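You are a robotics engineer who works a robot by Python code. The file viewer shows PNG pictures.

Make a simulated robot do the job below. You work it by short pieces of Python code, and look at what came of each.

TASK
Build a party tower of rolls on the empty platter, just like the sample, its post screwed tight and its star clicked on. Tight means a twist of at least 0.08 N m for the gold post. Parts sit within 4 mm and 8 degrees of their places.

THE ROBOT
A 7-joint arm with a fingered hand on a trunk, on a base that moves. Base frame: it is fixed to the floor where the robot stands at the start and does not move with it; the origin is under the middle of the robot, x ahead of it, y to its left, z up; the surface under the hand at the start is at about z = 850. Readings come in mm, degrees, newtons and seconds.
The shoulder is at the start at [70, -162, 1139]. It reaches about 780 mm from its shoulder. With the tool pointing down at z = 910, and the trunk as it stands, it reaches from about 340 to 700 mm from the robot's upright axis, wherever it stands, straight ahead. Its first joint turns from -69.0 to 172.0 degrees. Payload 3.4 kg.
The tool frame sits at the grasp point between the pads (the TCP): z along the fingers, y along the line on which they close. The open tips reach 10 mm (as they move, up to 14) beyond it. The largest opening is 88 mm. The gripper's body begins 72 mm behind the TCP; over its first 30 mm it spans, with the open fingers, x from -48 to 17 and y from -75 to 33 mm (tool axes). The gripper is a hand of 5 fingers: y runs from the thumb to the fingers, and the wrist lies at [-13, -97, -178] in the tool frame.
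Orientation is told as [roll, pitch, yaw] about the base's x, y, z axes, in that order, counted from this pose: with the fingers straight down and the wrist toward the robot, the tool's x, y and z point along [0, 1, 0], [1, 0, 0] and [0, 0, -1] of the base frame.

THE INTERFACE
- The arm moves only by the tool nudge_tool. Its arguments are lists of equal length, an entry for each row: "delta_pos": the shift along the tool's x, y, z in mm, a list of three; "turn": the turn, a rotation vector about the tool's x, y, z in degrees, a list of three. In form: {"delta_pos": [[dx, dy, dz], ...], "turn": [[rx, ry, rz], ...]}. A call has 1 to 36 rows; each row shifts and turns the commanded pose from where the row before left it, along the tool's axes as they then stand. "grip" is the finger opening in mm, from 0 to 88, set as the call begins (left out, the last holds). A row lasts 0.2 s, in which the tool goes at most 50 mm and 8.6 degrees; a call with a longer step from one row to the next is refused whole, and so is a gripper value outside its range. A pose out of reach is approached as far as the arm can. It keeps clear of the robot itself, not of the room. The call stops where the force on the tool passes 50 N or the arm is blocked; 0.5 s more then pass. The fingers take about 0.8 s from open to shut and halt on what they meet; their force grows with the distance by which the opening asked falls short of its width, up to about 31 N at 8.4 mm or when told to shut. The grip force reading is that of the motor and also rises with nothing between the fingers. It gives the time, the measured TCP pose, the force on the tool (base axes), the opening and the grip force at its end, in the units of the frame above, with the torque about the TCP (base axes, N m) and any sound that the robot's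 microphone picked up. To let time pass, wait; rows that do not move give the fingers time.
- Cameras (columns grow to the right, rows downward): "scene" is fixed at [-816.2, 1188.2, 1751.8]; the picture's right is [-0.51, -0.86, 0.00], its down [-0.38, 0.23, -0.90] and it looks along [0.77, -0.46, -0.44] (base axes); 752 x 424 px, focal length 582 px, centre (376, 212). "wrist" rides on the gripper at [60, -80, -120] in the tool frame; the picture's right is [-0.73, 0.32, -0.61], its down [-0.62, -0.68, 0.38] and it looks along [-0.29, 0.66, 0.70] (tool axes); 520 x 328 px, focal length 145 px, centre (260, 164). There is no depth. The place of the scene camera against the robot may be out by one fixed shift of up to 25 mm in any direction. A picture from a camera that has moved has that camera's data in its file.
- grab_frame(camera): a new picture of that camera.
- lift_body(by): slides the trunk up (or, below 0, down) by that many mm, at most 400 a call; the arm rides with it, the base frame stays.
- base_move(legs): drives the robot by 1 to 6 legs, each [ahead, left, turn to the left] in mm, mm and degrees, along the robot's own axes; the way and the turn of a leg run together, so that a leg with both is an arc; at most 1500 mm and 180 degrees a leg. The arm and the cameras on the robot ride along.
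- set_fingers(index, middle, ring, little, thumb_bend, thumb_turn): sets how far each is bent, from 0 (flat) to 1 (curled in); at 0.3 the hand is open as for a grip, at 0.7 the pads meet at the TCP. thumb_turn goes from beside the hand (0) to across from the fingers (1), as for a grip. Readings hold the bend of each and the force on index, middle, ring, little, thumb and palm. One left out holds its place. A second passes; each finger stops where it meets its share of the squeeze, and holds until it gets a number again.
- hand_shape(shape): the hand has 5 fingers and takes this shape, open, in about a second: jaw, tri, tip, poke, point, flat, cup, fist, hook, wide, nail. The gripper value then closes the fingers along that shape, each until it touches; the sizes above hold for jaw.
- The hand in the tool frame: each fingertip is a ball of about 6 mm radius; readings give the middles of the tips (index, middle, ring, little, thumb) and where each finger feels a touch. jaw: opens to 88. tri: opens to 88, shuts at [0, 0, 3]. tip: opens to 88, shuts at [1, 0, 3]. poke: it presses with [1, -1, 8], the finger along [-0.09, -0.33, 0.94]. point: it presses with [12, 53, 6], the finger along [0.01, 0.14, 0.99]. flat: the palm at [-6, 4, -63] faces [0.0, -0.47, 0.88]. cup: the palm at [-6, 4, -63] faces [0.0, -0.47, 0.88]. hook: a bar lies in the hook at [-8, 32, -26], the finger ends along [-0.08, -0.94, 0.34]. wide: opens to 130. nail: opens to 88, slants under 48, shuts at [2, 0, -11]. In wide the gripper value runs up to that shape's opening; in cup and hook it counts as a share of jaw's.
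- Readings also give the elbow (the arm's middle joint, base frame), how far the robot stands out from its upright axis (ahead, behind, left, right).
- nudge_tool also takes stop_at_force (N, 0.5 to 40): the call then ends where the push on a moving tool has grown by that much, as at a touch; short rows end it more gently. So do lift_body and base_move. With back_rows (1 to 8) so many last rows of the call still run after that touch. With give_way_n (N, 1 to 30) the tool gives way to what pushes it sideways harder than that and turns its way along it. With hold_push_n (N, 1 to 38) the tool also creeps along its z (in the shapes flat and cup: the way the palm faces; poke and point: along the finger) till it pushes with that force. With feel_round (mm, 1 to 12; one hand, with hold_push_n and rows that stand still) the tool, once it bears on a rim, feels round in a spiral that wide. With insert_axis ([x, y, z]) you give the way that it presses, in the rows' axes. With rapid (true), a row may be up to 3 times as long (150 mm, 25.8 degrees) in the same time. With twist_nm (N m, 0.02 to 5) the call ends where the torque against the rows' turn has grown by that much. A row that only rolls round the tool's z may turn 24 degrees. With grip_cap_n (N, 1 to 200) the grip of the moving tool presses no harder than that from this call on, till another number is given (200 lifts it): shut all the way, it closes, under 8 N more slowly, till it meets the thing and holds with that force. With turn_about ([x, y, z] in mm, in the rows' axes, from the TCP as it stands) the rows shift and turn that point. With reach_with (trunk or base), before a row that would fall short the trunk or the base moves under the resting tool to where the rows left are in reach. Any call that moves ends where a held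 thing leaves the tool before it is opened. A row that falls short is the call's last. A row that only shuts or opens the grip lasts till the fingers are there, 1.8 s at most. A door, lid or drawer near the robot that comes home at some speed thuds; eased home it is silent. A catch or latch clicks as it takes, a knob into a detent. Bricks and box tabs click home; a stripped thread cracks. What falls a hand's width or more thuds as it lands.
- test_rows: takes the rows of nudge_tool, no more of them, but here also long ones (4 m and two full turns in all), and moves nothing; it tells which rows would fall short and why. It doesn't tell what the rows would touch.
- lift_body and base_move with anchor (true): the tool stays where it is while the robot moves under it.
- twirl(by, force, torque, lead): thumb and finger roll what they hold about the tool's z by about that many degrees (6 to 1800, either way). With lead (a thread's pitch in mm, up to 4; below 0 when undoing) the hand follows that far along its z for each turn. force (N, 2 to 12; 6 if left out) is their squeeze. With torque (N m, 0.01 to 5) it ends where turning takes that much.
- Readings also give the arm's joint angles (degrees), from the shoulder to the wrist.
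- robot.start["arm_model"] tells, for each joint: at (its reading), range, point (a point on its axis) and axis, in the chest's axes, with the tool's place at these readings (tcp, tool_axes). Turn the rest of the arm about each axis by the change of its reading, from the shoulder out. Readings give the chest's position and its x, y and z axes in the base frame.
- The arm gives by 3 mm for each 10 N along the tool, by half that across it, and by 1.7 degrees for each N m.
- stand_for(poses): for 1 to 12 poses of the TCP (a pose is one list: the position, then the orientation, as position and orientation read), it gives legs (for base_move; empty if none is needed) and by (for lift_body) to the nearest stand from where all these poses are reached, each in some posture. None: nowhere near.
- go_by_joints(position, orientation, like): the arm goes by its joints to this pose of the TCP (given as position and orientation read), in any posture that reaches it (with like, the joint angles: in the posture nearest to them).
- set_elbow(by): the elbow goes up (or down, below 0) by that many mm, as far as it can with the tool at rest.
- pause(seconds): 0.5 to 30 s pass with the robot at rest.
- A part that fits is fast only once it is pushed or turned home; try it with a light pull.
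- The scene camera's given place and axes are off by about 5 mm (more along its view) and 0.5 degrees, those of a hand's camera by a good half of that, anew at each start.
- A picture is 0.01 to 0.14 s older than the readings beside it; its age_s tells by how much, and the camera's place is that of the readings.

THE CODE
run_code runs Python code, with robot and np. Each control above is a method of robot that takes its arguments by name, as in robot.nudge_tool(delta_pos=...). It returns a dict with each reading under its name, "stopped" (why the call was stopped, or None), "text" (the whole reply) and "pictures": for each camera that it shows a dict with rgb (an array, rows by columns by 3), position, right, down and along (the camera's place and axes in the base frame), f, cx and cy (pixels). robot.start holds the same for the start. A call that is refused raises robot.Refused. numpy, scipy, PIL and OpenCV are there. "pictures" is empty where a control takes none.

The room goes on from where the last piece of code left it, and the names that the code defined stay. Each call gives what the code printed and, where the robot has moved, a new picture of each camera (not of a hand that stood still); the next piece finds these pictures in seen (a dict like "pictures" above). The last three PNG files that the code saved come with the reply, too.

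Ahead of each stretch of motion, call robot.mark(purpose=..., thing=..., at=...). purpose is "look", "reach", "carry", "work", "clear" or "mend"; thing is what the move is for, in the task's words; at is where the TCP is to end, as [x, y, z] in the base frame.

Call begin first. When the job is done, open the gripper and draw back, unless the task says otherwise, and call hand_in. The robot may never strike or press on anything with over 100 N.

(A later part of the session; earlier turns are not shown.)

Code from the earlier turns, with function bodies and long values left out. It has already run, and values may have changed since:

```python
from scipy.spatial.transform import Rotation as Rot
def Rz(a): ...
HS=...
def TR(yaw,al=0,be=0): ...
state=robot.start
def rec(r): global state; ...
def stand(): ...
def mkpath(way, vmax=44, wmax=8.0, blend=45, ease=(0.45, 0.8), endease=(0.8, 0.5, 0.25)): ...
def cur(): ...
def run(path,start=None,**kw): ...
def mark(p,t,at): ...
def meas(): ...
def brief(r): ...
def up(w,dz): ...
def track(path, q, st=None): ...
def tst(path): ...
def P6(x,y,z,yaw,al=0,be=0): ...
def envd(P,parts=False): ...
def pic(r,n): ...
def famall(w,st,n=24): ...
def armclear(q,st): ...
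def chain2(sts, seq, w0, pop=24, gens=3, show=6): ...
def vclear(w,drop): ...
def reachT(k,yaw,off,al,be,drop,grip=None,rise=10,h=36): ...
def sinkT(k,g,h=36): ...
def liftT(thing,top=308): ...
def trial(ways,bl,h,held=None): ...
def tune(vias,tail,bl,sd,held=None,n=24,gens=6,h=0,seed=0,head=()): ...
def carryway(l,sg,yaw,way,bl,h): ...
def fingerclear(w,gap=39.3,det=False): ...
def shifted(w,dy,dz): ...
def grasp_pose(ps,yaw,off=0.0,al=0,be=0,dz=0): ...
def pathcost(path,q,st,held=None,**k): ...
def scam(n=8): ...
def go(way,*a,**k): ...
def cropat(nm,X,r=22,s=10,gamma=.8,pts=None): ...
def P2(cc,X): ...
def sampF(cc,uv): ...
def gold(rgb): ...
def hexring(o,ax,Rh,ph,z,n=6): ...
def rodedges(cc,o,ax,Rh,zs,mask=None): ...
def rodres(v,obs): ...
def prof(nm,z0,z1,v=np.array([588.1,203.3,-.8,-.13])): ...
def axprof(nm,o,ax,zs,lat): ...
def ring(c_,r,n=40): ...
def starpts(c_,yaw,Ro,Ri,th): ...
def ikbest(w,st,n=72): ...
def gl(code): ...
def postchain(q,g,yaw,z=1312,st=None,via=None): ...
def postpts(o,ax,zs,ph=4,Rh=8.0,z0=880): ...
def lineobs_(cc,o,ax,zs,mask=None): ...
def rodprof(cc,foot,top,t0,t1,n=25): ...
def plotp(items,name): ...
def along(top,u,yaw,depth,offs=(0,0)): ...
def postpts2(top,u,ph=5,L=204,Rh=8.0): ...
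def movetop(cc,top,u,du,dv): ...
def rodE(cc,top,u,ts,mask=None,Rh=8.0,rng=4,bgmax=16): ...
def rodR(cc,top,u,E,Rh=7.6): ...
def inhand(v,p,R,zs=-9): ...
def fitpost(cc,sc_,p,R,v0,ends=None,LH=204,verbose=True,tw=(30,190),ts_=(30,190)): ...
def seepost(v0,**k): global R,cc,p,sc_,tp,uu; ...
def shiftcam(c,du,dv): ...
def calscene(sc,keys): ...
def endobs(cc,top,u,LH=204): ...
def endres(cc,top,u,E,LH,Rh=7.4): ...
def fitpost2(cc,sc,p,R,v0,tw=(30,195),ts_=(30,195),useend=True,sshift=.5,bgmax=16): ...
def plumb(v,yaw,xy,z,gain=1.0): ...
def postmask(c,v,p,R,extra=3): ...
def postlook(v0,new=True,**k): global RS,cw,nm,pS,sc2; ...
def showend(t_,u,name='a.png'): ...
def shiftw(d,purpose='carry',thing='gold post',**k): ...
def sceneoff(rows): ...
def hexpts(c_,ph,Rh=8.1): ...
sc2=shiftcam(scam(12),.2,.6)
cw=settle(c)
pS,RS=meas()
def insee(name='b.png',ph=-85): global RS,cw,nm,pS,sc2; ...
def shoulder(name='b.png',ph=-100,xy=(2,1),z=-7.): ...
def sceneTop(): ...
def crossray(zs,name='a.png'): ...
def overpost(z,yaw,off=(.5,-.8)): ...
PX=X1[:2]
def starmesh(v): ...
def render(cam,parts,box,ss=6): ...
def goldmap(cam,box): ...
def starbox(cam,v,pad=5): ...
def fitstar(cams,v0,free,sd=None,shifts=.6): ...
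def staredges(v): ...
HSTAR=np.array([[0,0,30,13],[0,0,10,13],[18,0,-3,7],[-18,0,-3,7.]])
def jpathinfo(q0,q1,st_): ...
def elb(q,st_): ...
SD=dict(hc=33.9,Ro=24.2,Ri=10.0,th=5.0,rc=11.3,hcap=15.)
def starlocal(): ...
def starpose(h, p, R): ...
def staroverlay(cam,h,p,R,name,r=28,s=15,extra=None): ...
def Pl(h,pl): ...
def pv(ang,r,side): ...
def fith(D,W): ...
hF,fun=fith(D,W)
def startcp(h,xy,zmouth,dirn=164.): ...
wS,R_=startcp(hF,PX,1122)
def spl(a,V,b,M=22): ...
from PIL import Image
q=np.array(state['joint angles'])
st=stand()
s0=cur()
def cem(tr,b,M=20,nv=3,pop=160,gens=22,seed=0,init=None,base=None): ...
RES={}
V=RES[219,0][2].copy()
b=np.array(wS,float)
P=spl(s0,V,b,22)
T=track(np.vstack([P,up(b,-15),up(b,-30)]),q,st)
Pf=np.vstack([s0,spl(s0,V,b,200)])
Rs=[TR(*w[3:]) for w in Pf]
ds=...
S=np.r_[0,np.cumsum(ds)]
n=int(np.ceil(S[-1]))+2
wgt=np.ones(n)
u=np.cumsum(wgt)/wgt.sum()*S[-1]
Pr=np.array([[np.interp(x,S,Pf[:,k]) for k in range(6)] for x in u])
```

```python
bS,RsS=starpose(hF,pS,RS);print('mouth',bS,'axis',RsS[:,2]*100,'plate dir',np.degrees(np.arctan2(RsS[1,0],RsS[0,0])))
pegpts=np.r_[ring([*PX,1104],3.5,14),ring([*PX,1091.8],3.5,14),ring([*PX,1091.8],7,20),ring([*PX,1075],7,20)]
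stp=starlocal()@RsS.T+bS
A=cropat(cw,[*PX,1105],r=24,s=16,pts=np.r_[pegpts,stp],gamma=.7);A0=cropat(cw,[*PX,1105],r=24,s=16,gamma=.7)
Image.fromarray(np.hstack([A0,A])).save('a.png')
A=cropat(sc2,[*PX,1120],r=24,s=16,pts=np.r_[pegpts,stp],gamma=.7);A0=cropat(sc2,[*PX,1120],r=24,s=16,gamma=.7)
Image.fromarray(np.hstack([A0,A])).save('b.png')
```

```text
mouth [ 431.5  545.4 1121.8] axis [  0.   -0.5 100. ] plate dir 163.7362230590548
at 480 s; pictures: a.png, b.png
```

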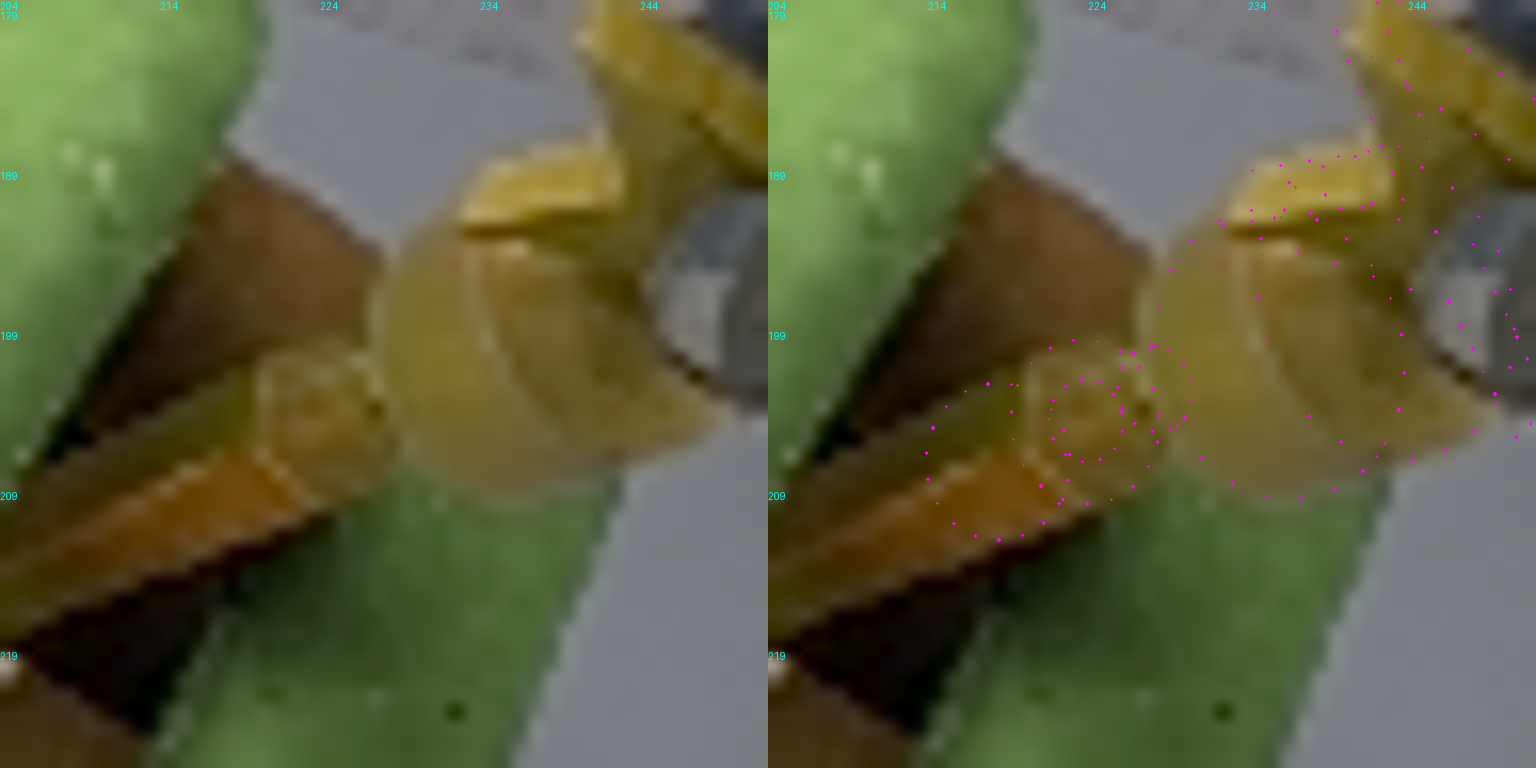

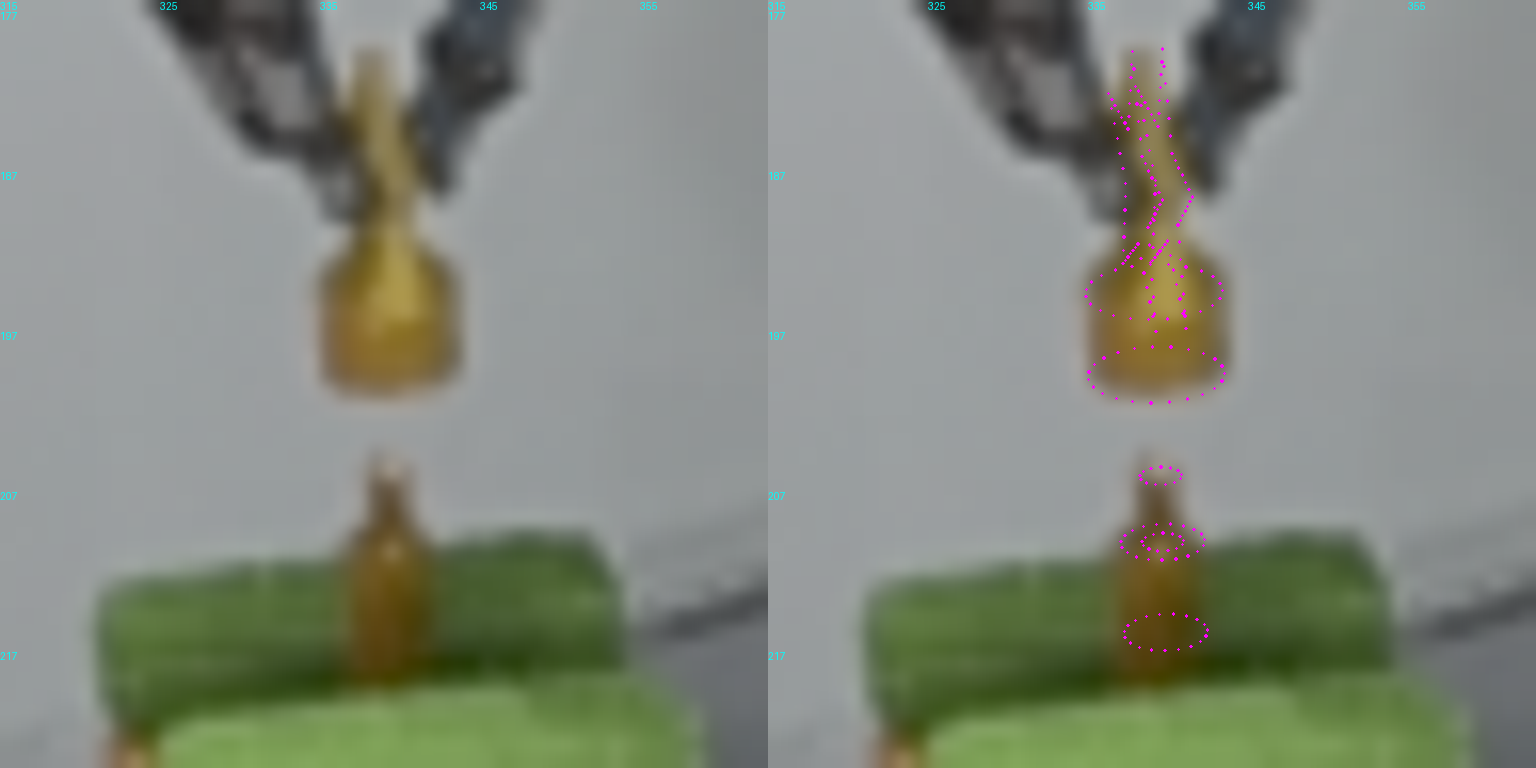

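```python
r=shiftw([-1.3,.9,-12.5],'carry','star',stop_at_force=3)
insee()
def both(tag=''):
    global bS,RsS
    bS,RsS=starpose(hF,pS,RS);print('mouth',bS,'axis',RsS[:,2]*100,'plate dir %.1f'%np.degrees(np.arctan2(RsS[1,0],RsS[0,0])))
    stp=starlocal()@RsS.T+bS
    A=cropat(cw,[*PX,1105],r=24,s=16,pts=np.r_[pegpts,stp],gamma=.7);A0=cropat(cw,[*PX,1105],r=24,s=16,gamma=.7)
    Image.fromarray(np.hstack([A0,A])).save('a.png')
    A=cropat(sc2,[*PX,1115],r=24,s=16,pts=np.r_[pegpts,stp],gamma=.7);A0=cropat(sc2,[*PX,1115],r=24,s=16,gamma=.7)
    Image.fromarray(np.hstack([A0,A])).save('b.png')
both()
```

```text
clock: 481.1 | stopped: None | position: [431.1, 546.6, 1147.3] | orientation: [-1.1, -2.7, 73.0] | contact_force: [0.0, 0.1, -0.1] | finger_gap: 0.9 | gripper_force: 12.8 | finger forces: [6.5, 6.0, 0.1, 0.1, 12.4, 0.0]
view offset [ 1.2 -0.   0.4 -0.1  0.   0. ] (0.12, [55, 19], [17, 69, 9, 83, 128])
W136 [ 431.1  547.  1148.6]
mouth [ 430.5  546.8 1110. ] axis [  0.1  -0.5 100. ] plate dir 163.8
at 481 s; pictures: scene, wrist, a.png, b.png
```

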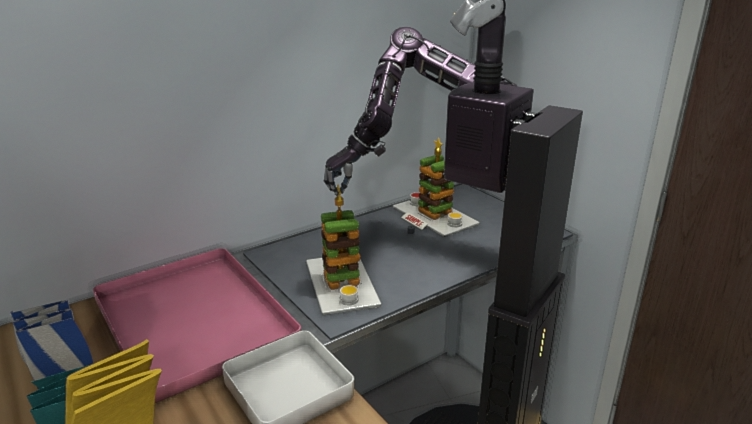

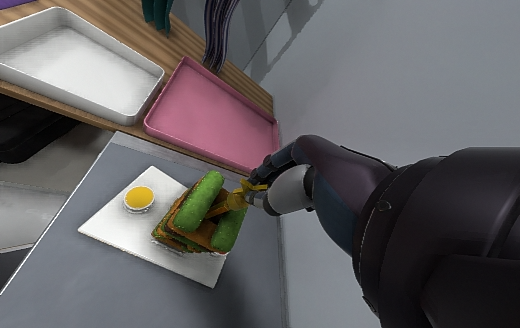

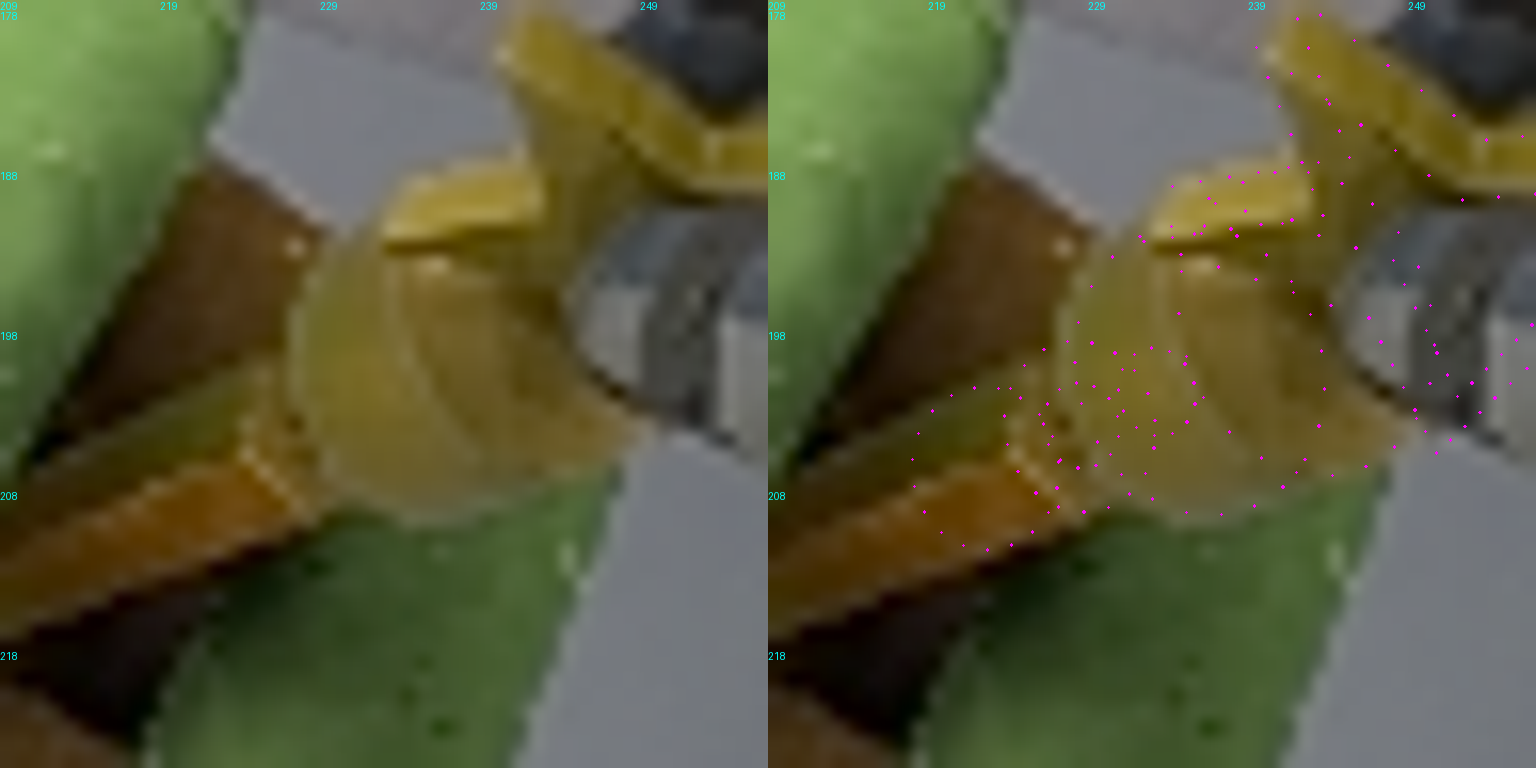

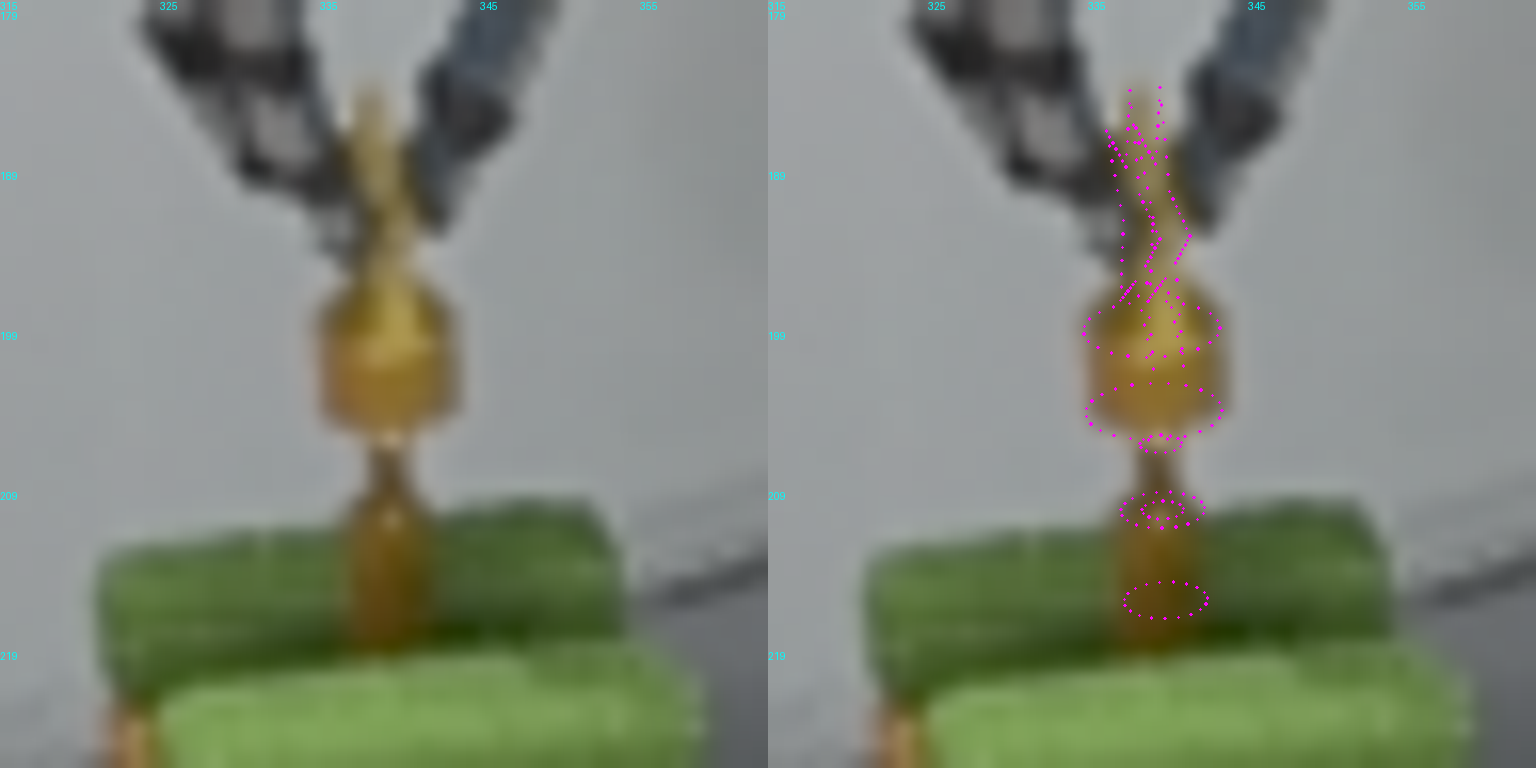

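```python
p,R=meas();d=np.array([-.2,-.3,-20.]);mark('work','star',p+d)
n=8
r=rec(robot.nudge_tool(delta_pos=[[float(x) for x in R.T@(d/n)]]*n,turn=[[0,0,0]]*n,stop_at_force=4));print(r['text'])
insee();both()
```

```text
clock: 483.5
position: [431.4, 545.3, 1130.2]
orientation: [-1.1, -2.7, 72.9]
contact_force: [1.2, 0.8, -0.4]
torque: [-0.01, -0.03, 0.0]
finger_gap: 1.0
gripper_force: 13.2
shape: tri
bend: [0.7, 0.7, 1.0, 1.0, 0.69, 1.0]
finger forces: [7.1, 6.3, 0.0, 0.1, 12.2, 0.0]
fingertips: [[8.0, 6.3, 3.6], [-7.0, 5.9, 2.4], [-22.0, -5.0, -54.4], [-31.4, -4.6, -58.6], [1.3, -7.6, 2.2]]
touch: [[8.0, 3.2, 3.0], [-6.6, 1.9, 2.8], -, -, [0.9, -2.4, 2.3]]
joint angles: [109.6, 0.1, -118.3, 119.0, 45.7, -50.1, 95.0]
elbow: [547.5, 274.9, 1444.9]
joints allow a turn about the tool's z of: [60.0, -100.0]
trunk travel left (down, up): [-841.0, 99.0]
robot x, y, heading: [158.1, 244.3, 25.0]
stands out: [435.0, 261.0, 261.0, 261.0]
chest position: [160.7, 242.9, 1354.9]
chest axes: [[0.9058, 0.4238, -0.0011], [-0.4238, 0.9058, 0.0004], [0.0012, 0.0001, 1.0]]
heard: snap
stopped in row 8: the force on the tool changed by as much as was asked; the commanded pose now lies on the row's line, as far along as the tool got
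view offset [ 0.8  0.1 -0.2 -0.   0.   0. ] (0.13, [55, 19], [24, 74, 11, 81, 132])
W137 [ 431.8  546.1 1130.3]
mouth [ 431.2  545.8 1091.7] axis [  0.   -0.5 100. ] plate dir 163.7
at 484 s; pictures: scene, wrist, a.png, b.png
```

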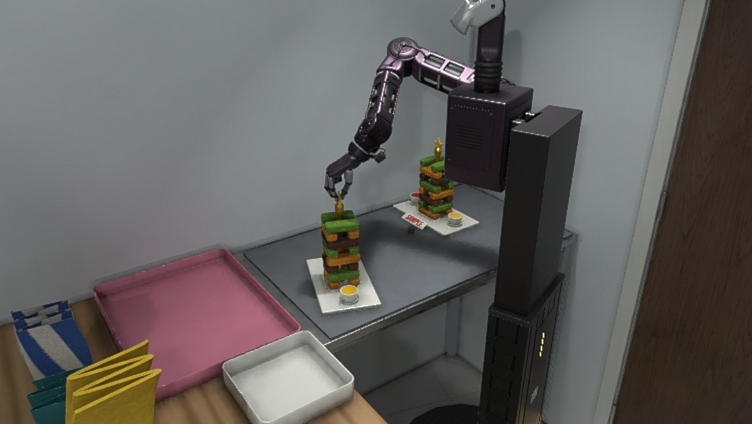

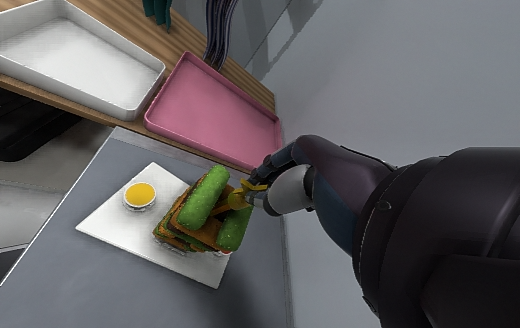

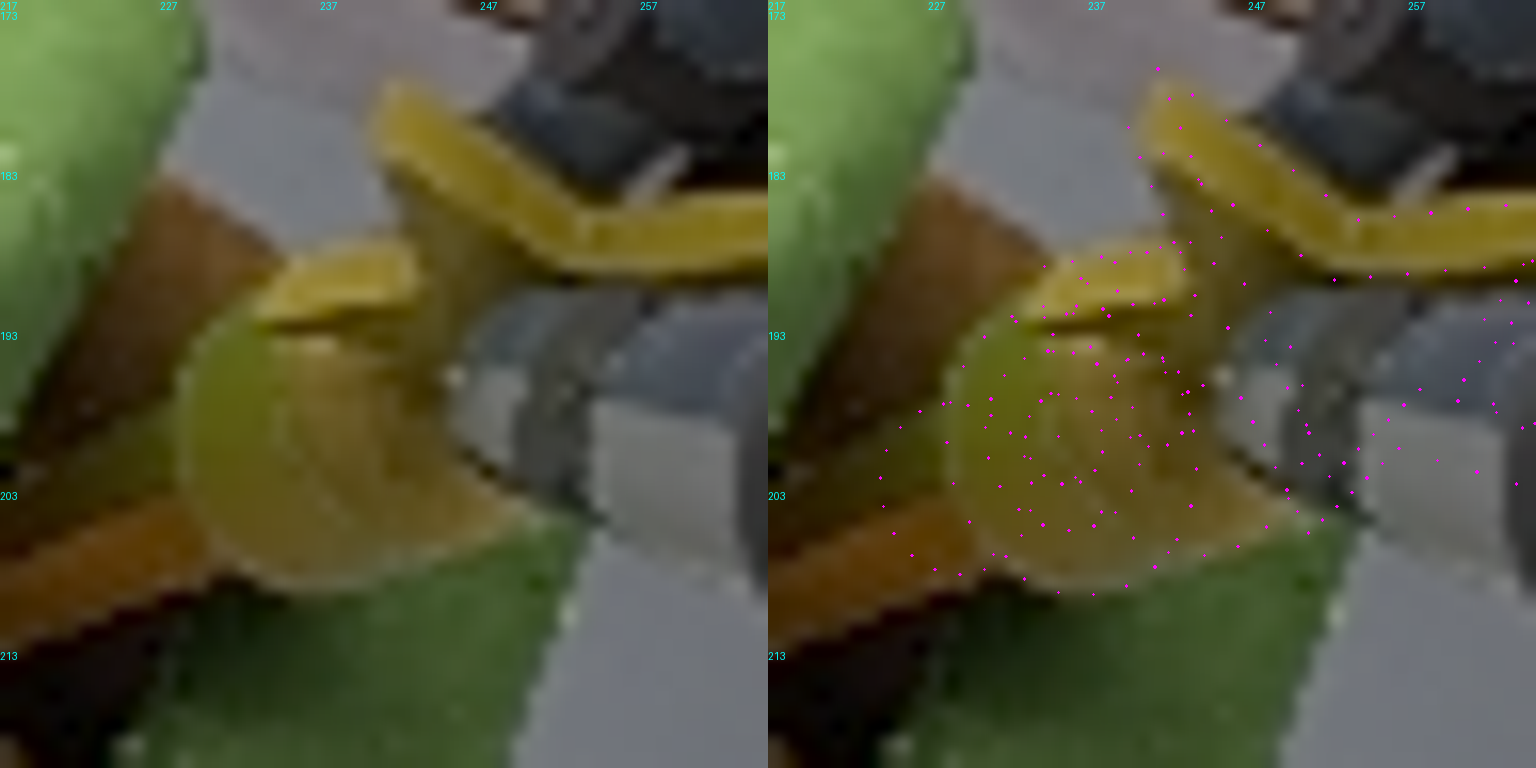

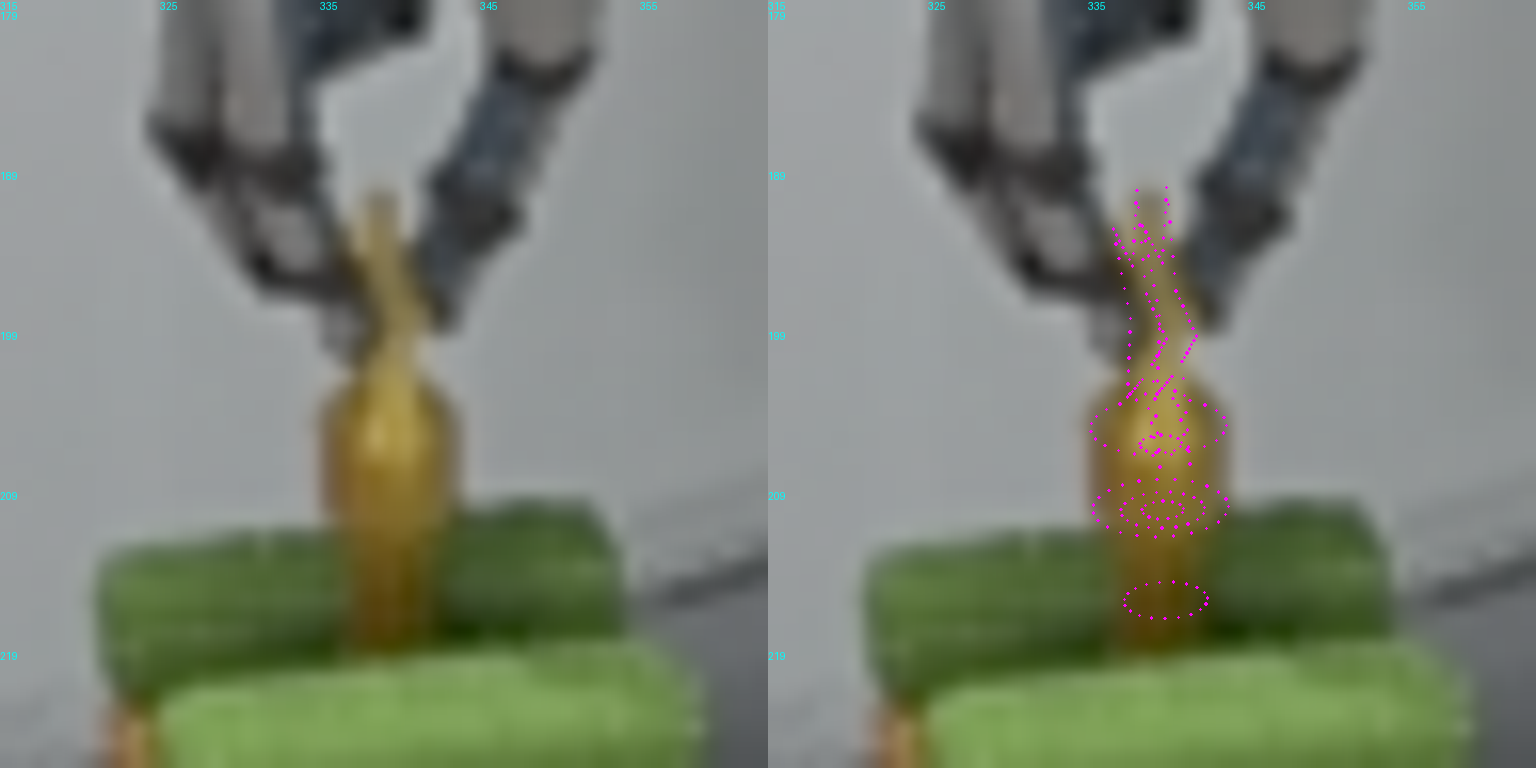

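```python
p,R=meas();d=np.array([0,0,-1.6]);mark('work','star',p+d)
r=rec(robot.nudge_tool(delta_pos=[[float(x) for x in R.T@(d/2)]]*2+[[0,0,0]]*3,turn=[[0,0,0]]*5));print(r['text'])
```

```text
clock: 484.6
position: [431.1, 545.4, 1129.9]
orientation: [-1.1, -2.8, 72.9]
contact_force: [2.6, -0.4, 2.8]
mean force: [1.68, 0.83, 3.13]
torque: [0.01, 0.0, -0.02]
finger_gap: 1.0
gripper_force: 13.1
shape: tri
bend: [0.7, 0.7, 1.0, 1.0, 0.69, 1.0]
finger forces: [7.1, 6.4, 0.0, 0.0, 12.5, 0.1]
fingertips: [[8.0, 6.3, 3.6], [-7.0, 5.9, 2.4], [-22.0, -5.0, -54.4], [-31.4, -4.6, -58.6], [-0.2, -6.7, 1.9]]
touch: [[8.3, 3.0, 2.9], [-7.2, 3.0, 2.7], -, -, [0.8, -3.2, 2.0]]
joint angles: [109.4, 0.0, -118.2, 118.9, 45.6, -50.2, 95.1]
elbow: [549.9, 273.1, 1445.3]
joints allow a turn about the tool's z of: [60.0, -100.0]
trunk travel left (down, up): [-841.0, 99.0]
robot x, y, heading: [158.1, 244.3, 25.0]
stands out: [436.0, 261.0, 261.0, 261.0]
chest position: [160.8, 242.5, 1354.9]
chest axes: [[0.9058, 0.4237, -0.0011], [-0.4237, 0.9058, 0.0007], [0.0013, -0.0002, 1.0]]
at 485 s; pictures: scene, wrist
```

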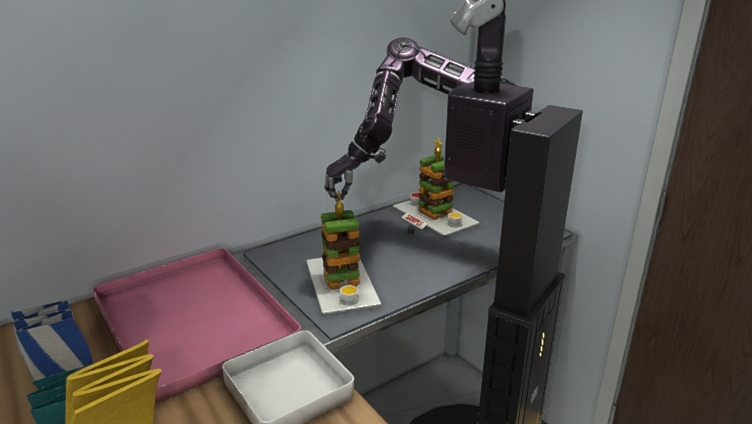

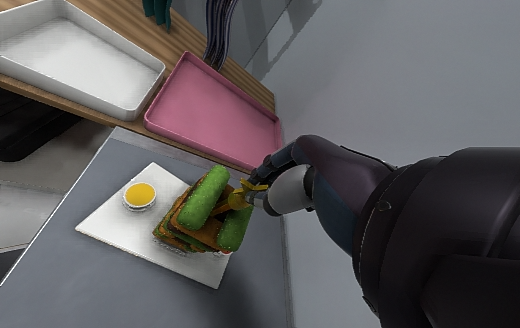

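```python
p,R=meas();d=np.array([-.2,-.1,2.2]);mark('work','star',p+d)
r=rec(robot.nudge_tool(delta_pos=[[float(x) for x in R.T@(d/2)]]*2+[[0,0,0]]*3,turn=[[0,0,0]]*5));print(r['text'])
```

```text
clock: 486.2
position: [431.0, 545.3, 1130.5]
orientation: [-1.1, -2.7, 73.0]
contact_force: [-0.5, 1.3, -1.3]
mean force: [0.33, 1.1, -0.5]
torque: [0.02, 0.0, -0.01]
finger_gap: 1.0
gripper_force: 13.2
shape: tri
bend: [0.7, 0.7, 1.0, 1.0, 0.69, 1.0]
finger forces: [6.4, 6.2, 0.0, 0.0, 11.6, 0.1]
fingertips: [[6.8, 6.0, 3.7], [-7.0, 5.9, 2.4], [-22.0, -5.0, -54.4], [-31.4, -4.6, -58.6], [-0.2, -6.7, 1.9]]
touch: [[6.3, 2.7, 3.3], [-7.2, 2.8, 2.4], -, -, [0.0, -3.2, 2.1]]
joint angles: [109.6, 0.2, -118.2, 119.0, 45.8, -50.0, 94.9]
elbow: [546.7, 272.8, 1445.4]
joints allow a turn about the tool's z of: [60.0, -100.0]
trunk travel left (down, up): [-841.0, 99.0]
robot x, y, heading: [158.0, 244.3, 25.0]
stands out: [435.0, 261.0, 261.0, 261.0]
chest position: [160.4, 243.0, 1354.9]
chest axes: [[0.9058, 0.4238, -0.001], [-0.4238, 0.9058, 0.0002], [0.001, 0.0002, 1.0]]
at 486 s; pictures: scene, wrist
```

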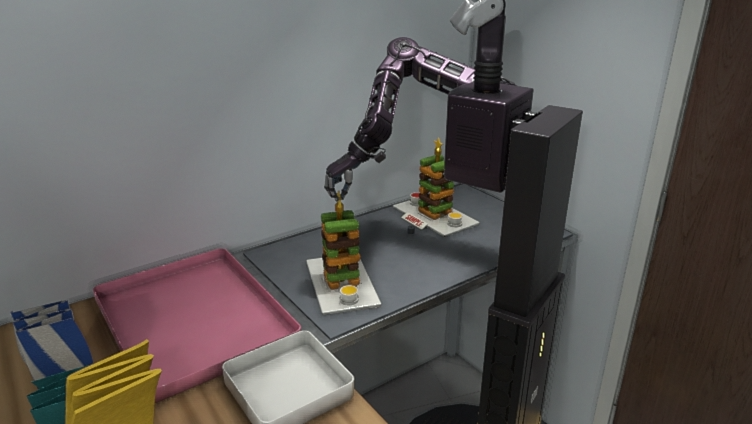

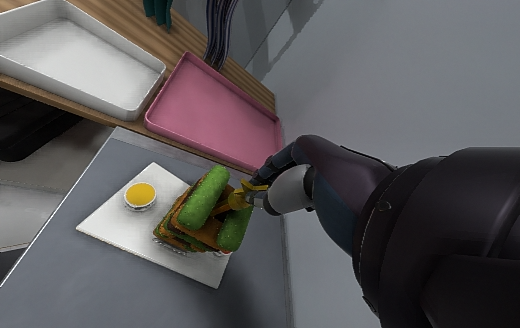

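```python
p,R=meas();d=np.array([0,0,.8]);mark('work','star',p+d)
r=rec(robot.nudge_tool(delta_pos=[[float(x) for x in R.T@d]]+[[0,0,0]]*3,turn=[[0,0,0]]*4));print(r['text'])
```

```text
clock: 487.3
position: [431.4, 546.3, 1129.3]
orientation: [-1.1, -2.7, 73.0]
contact_force: [2.1, 0.3, -3.7]
mean force: [0.84, -0.01, -4.03]
torque: [-0.03, 0.0, 0.02]
finger_gap: 0.7
gripper_force: 12.9
shape: tri
bend: [0.7, 0.7, 1.0, 1.0, 0.69, 1.0]
finger forces: [6.0, 5.8, 0.1, 0.1, 11.2, 0.1]
fingertips: [[6.8, 6.0, 3.7], [-7.0, 5.9, 2.4], [-22.0, -5.0, -54.4], [-31.4, -4.6, -58.6], [-0.2, -6.7, 1.9]]
touch: [[6.2, 2.4, 2.9], [-6.8, 2.5, 2.9], -, -, [-0.3, -2.2, 3.0]]
joint angles: [109.6, 0.0, -118.1, 119.0, 45.9, -50.1, 94.9]
elbow: [547.1, 276.7, 1445.2]
joints allow a turn about the tool's z of: [60.0, -100.0]
trunk travel left (down, up): [-841.0, 99.0]
robot x, y, heading: [158.1, 244.3, 25.0]
stands out: [436.0, 261.0, 261.0, 261.0]
chest position: [161.1, 243.0, 1354.9]
chest axes: [[0.9058, 0.4237, -0.0014], [-0.4237, 0.9058, 0.0004], [0.0015, 0.0002, 1.0]]
at 487 s; pictures: scene, wrist
```

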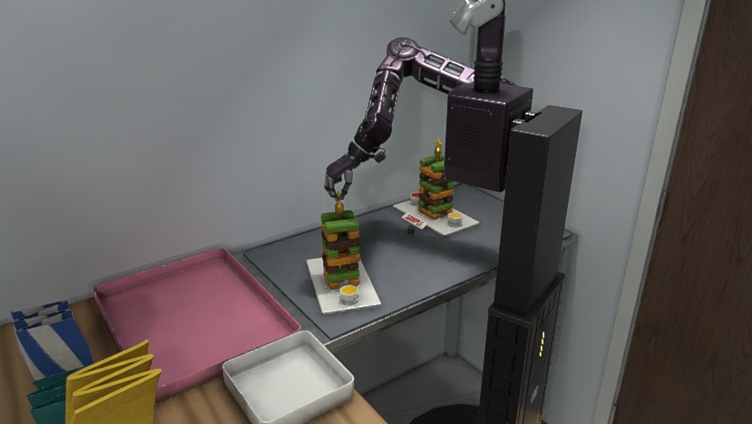

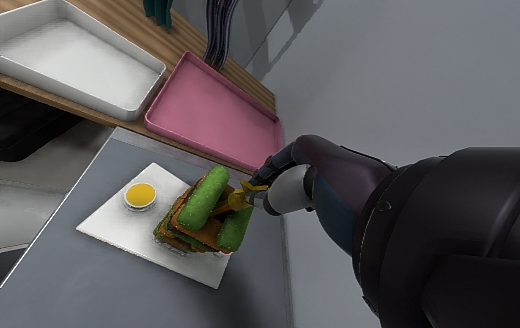

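```python
q=np.array(state['joint angles']);st=stand();s0=cur();print(s0)
for end in ([440,470,1250,73,-12,0],[400,480,1240,73,-10,0],[430,500,1260,73,-15,0],[450,560,1260,73,-10,0],[400,560,1260,73,-10,0]):
    way=[up(s0,45),np.array(end,float)]
    P=mkpath([s0]+way,vmax=30,blend=15)
    T=track(P,q,st);print(end,len(P),T[-1].round(0),T[:,-1].max().round(1),[int(armclear(t_[:7],st)) for t_ in T[::3]],tst(list(P)))
```

```text
[ 431.4  546.3 1129.3   72.9   -2.7   -1.1]
[440, 470, 1250, 73, -12, 0] 8 [ 126.   22. -111.  141.   50.  -50.   95.    0.] 0.0 [208, 211, 212] every row is in reach
[400, 480, 1240, 73, -10, 0] 7 [ 125.   13. -107.  141.   51.  -56.  102.    0.] 0.0 [208, 215, 220] every row is in reach
[430, 500, 1260, 73, -15, 0] 7 [ 124.   17. -108.  137.   48.  -52.   98.    0.] 0.0 [208, 213, 215] every row is in reach
[450, 560, 1260, 73, -10, 0] 7 [ 125.    8. -110.  119.   62.  -43.   85.    0.] 0.0 [208, 221, 228] every row is in reach
[400, 560, 1260, 73, -10, 0] 7 [ 126.    3. -105.  123.   60.  -50.   94.    0.] 0.0 [208, 228, 240] every row is in reach
at 487 s; pictures: scene, wrist
```

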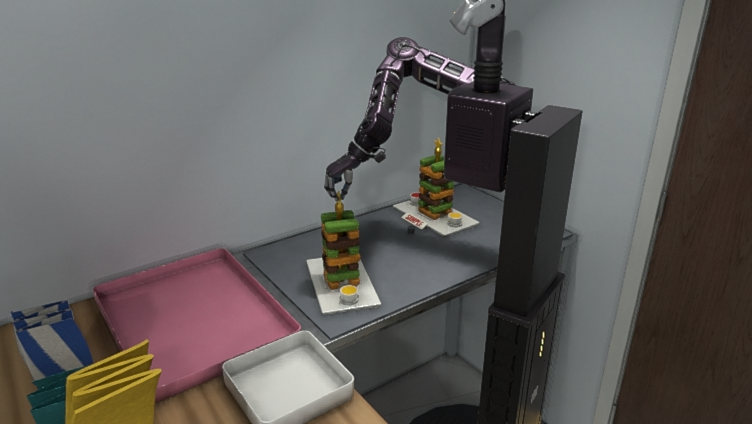

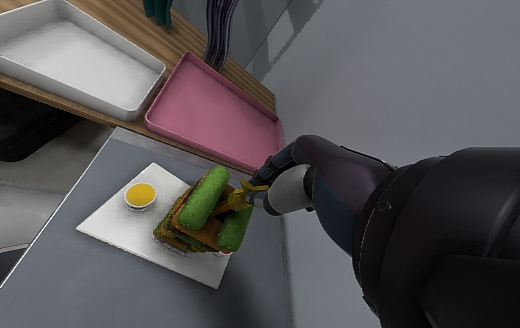

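```python
end=P6(425,510,1275,73,-10,0)
p,R=meas();mark('clear','star',end[:3])
r=rec(robot.nudge_tool(delta_pos=[[float(x) for x in R.T@np.array([0,0,-1.])],[0,0,0],[0,0,0]],turn=[[0,0,0]]*3,grip=45));brief(r)
assert r['finger_gap']>30
s0=cur();P=mkpath([s0,up(s0,50),end],vmax=30,blend=15);print(tst(list(P)))
r=run(list(P));print(state['joint angles'],cur(),state['text'])
```

```text
clock: 488.4 | stopped: None | position: [429.4, 545.8, 1131.4] | orientation: [-1.1, -2.7, 73.0] | contact_force: [0.4, -0.4, 0.6] | finger_gap: 41.6 | gripper_force: 0.0 | finger forces: [0.0, 0.1, 0.1, 0.1, 0.0, 0.0]
every row is in reach
[128.9, 13.3, -106.6, 130.4, 62.1, -48.0, 90.1] [ 425.4  512.6 1275.    73.1  -10.    -0.2] clock: 491.2
position: [425.4, 512.6, 1275.0]
orientation: [-0.2, -10.0, 73.1]
contact_force: [-0.5, -0.5, 0.2]
torque: [-0.02, -0.02, -0.02]
finger_gap: 45.3
gripper_force: 0.0
shape: tri
bend: [0.49, 0.5, 0.95, 0.96, 0.5, 1.0]
finger forces: [0.0, 0.1, 0.0, 0.1, 0.0, 0.0]
fingertips: [[7.3, 27.9, 3.9], [-8.3, 28.9, 2.6], [-20.5, -6.0, -46.4], [-30.4, -6.5, -51.7], [-0.5, -28.6, 2.2]]
joint angles: [128.9, 13.3, -106.6, 130.4, 62.1, -48.0, 90.1]
elbow: [532.0, 188.3, 1542.7]
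joints allow a turn about the tool's z of: [90.0, -30.0]
trunk travel left (down, up): [-841.0, 99.0]
robot x, y, heading: [158.1, 244.3, 25.0]
stands out: [400.0, 261.0, 261.0, 278.0]
chest position: [160.4, 241.4, 1355.1]
chest axes: [[0.9058, 0.4237, -0.0006], [-0.4237, 0.9058, 0.0007], [0.0008, -0.0004, 1.0]]
at 491 s; pictures: scene, wrist
```

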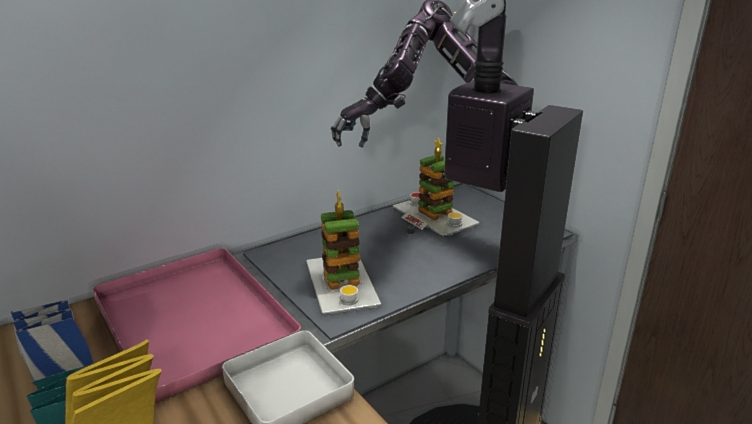

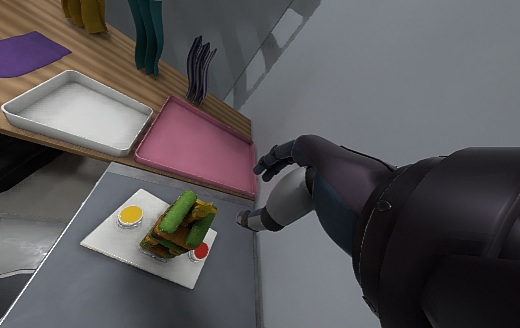

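```python
insee()
A=cropat(sc2,[431,546,990],r=68,s=6,gamma=.75);B=cropat(sc2,[647,63,1000],r=58,s=7,gamma=.75)
h=min(A.shape[0],B.shape[0]);Image.fromarray(np.hstack([A[:h],B[:h]])).save('a.png')
Rs_=Rz(164.);stp=starlocal()@Rs_.T+np.array([430.3,546.3,1092])
A=cropat(cw,[431,546,980],r=80,s=5,gamma=.7);B=cropat(cw,[430,546,1120],r=20,s=20,gamma=.7,pts=stp)
Image.fromarray(np.hstack([A,B])).save('b.png')
S0=robot.start['pictures']['scene']['rgb']
Image.fromarray(np.vstack([S0,sc2['rgb']])).resize((1128,1272),Image.LANCZOS).save('c.png')
```

```text
view offset [ 1.2 -1.  -0.3  0.   0.1  0. ] (0.12, [43, 55, 23], [12, 61, 60, 115])
W138 [ 426.1  512.3 1274.7]
at 491 s; pictures: a.png, b.png, c.png
```

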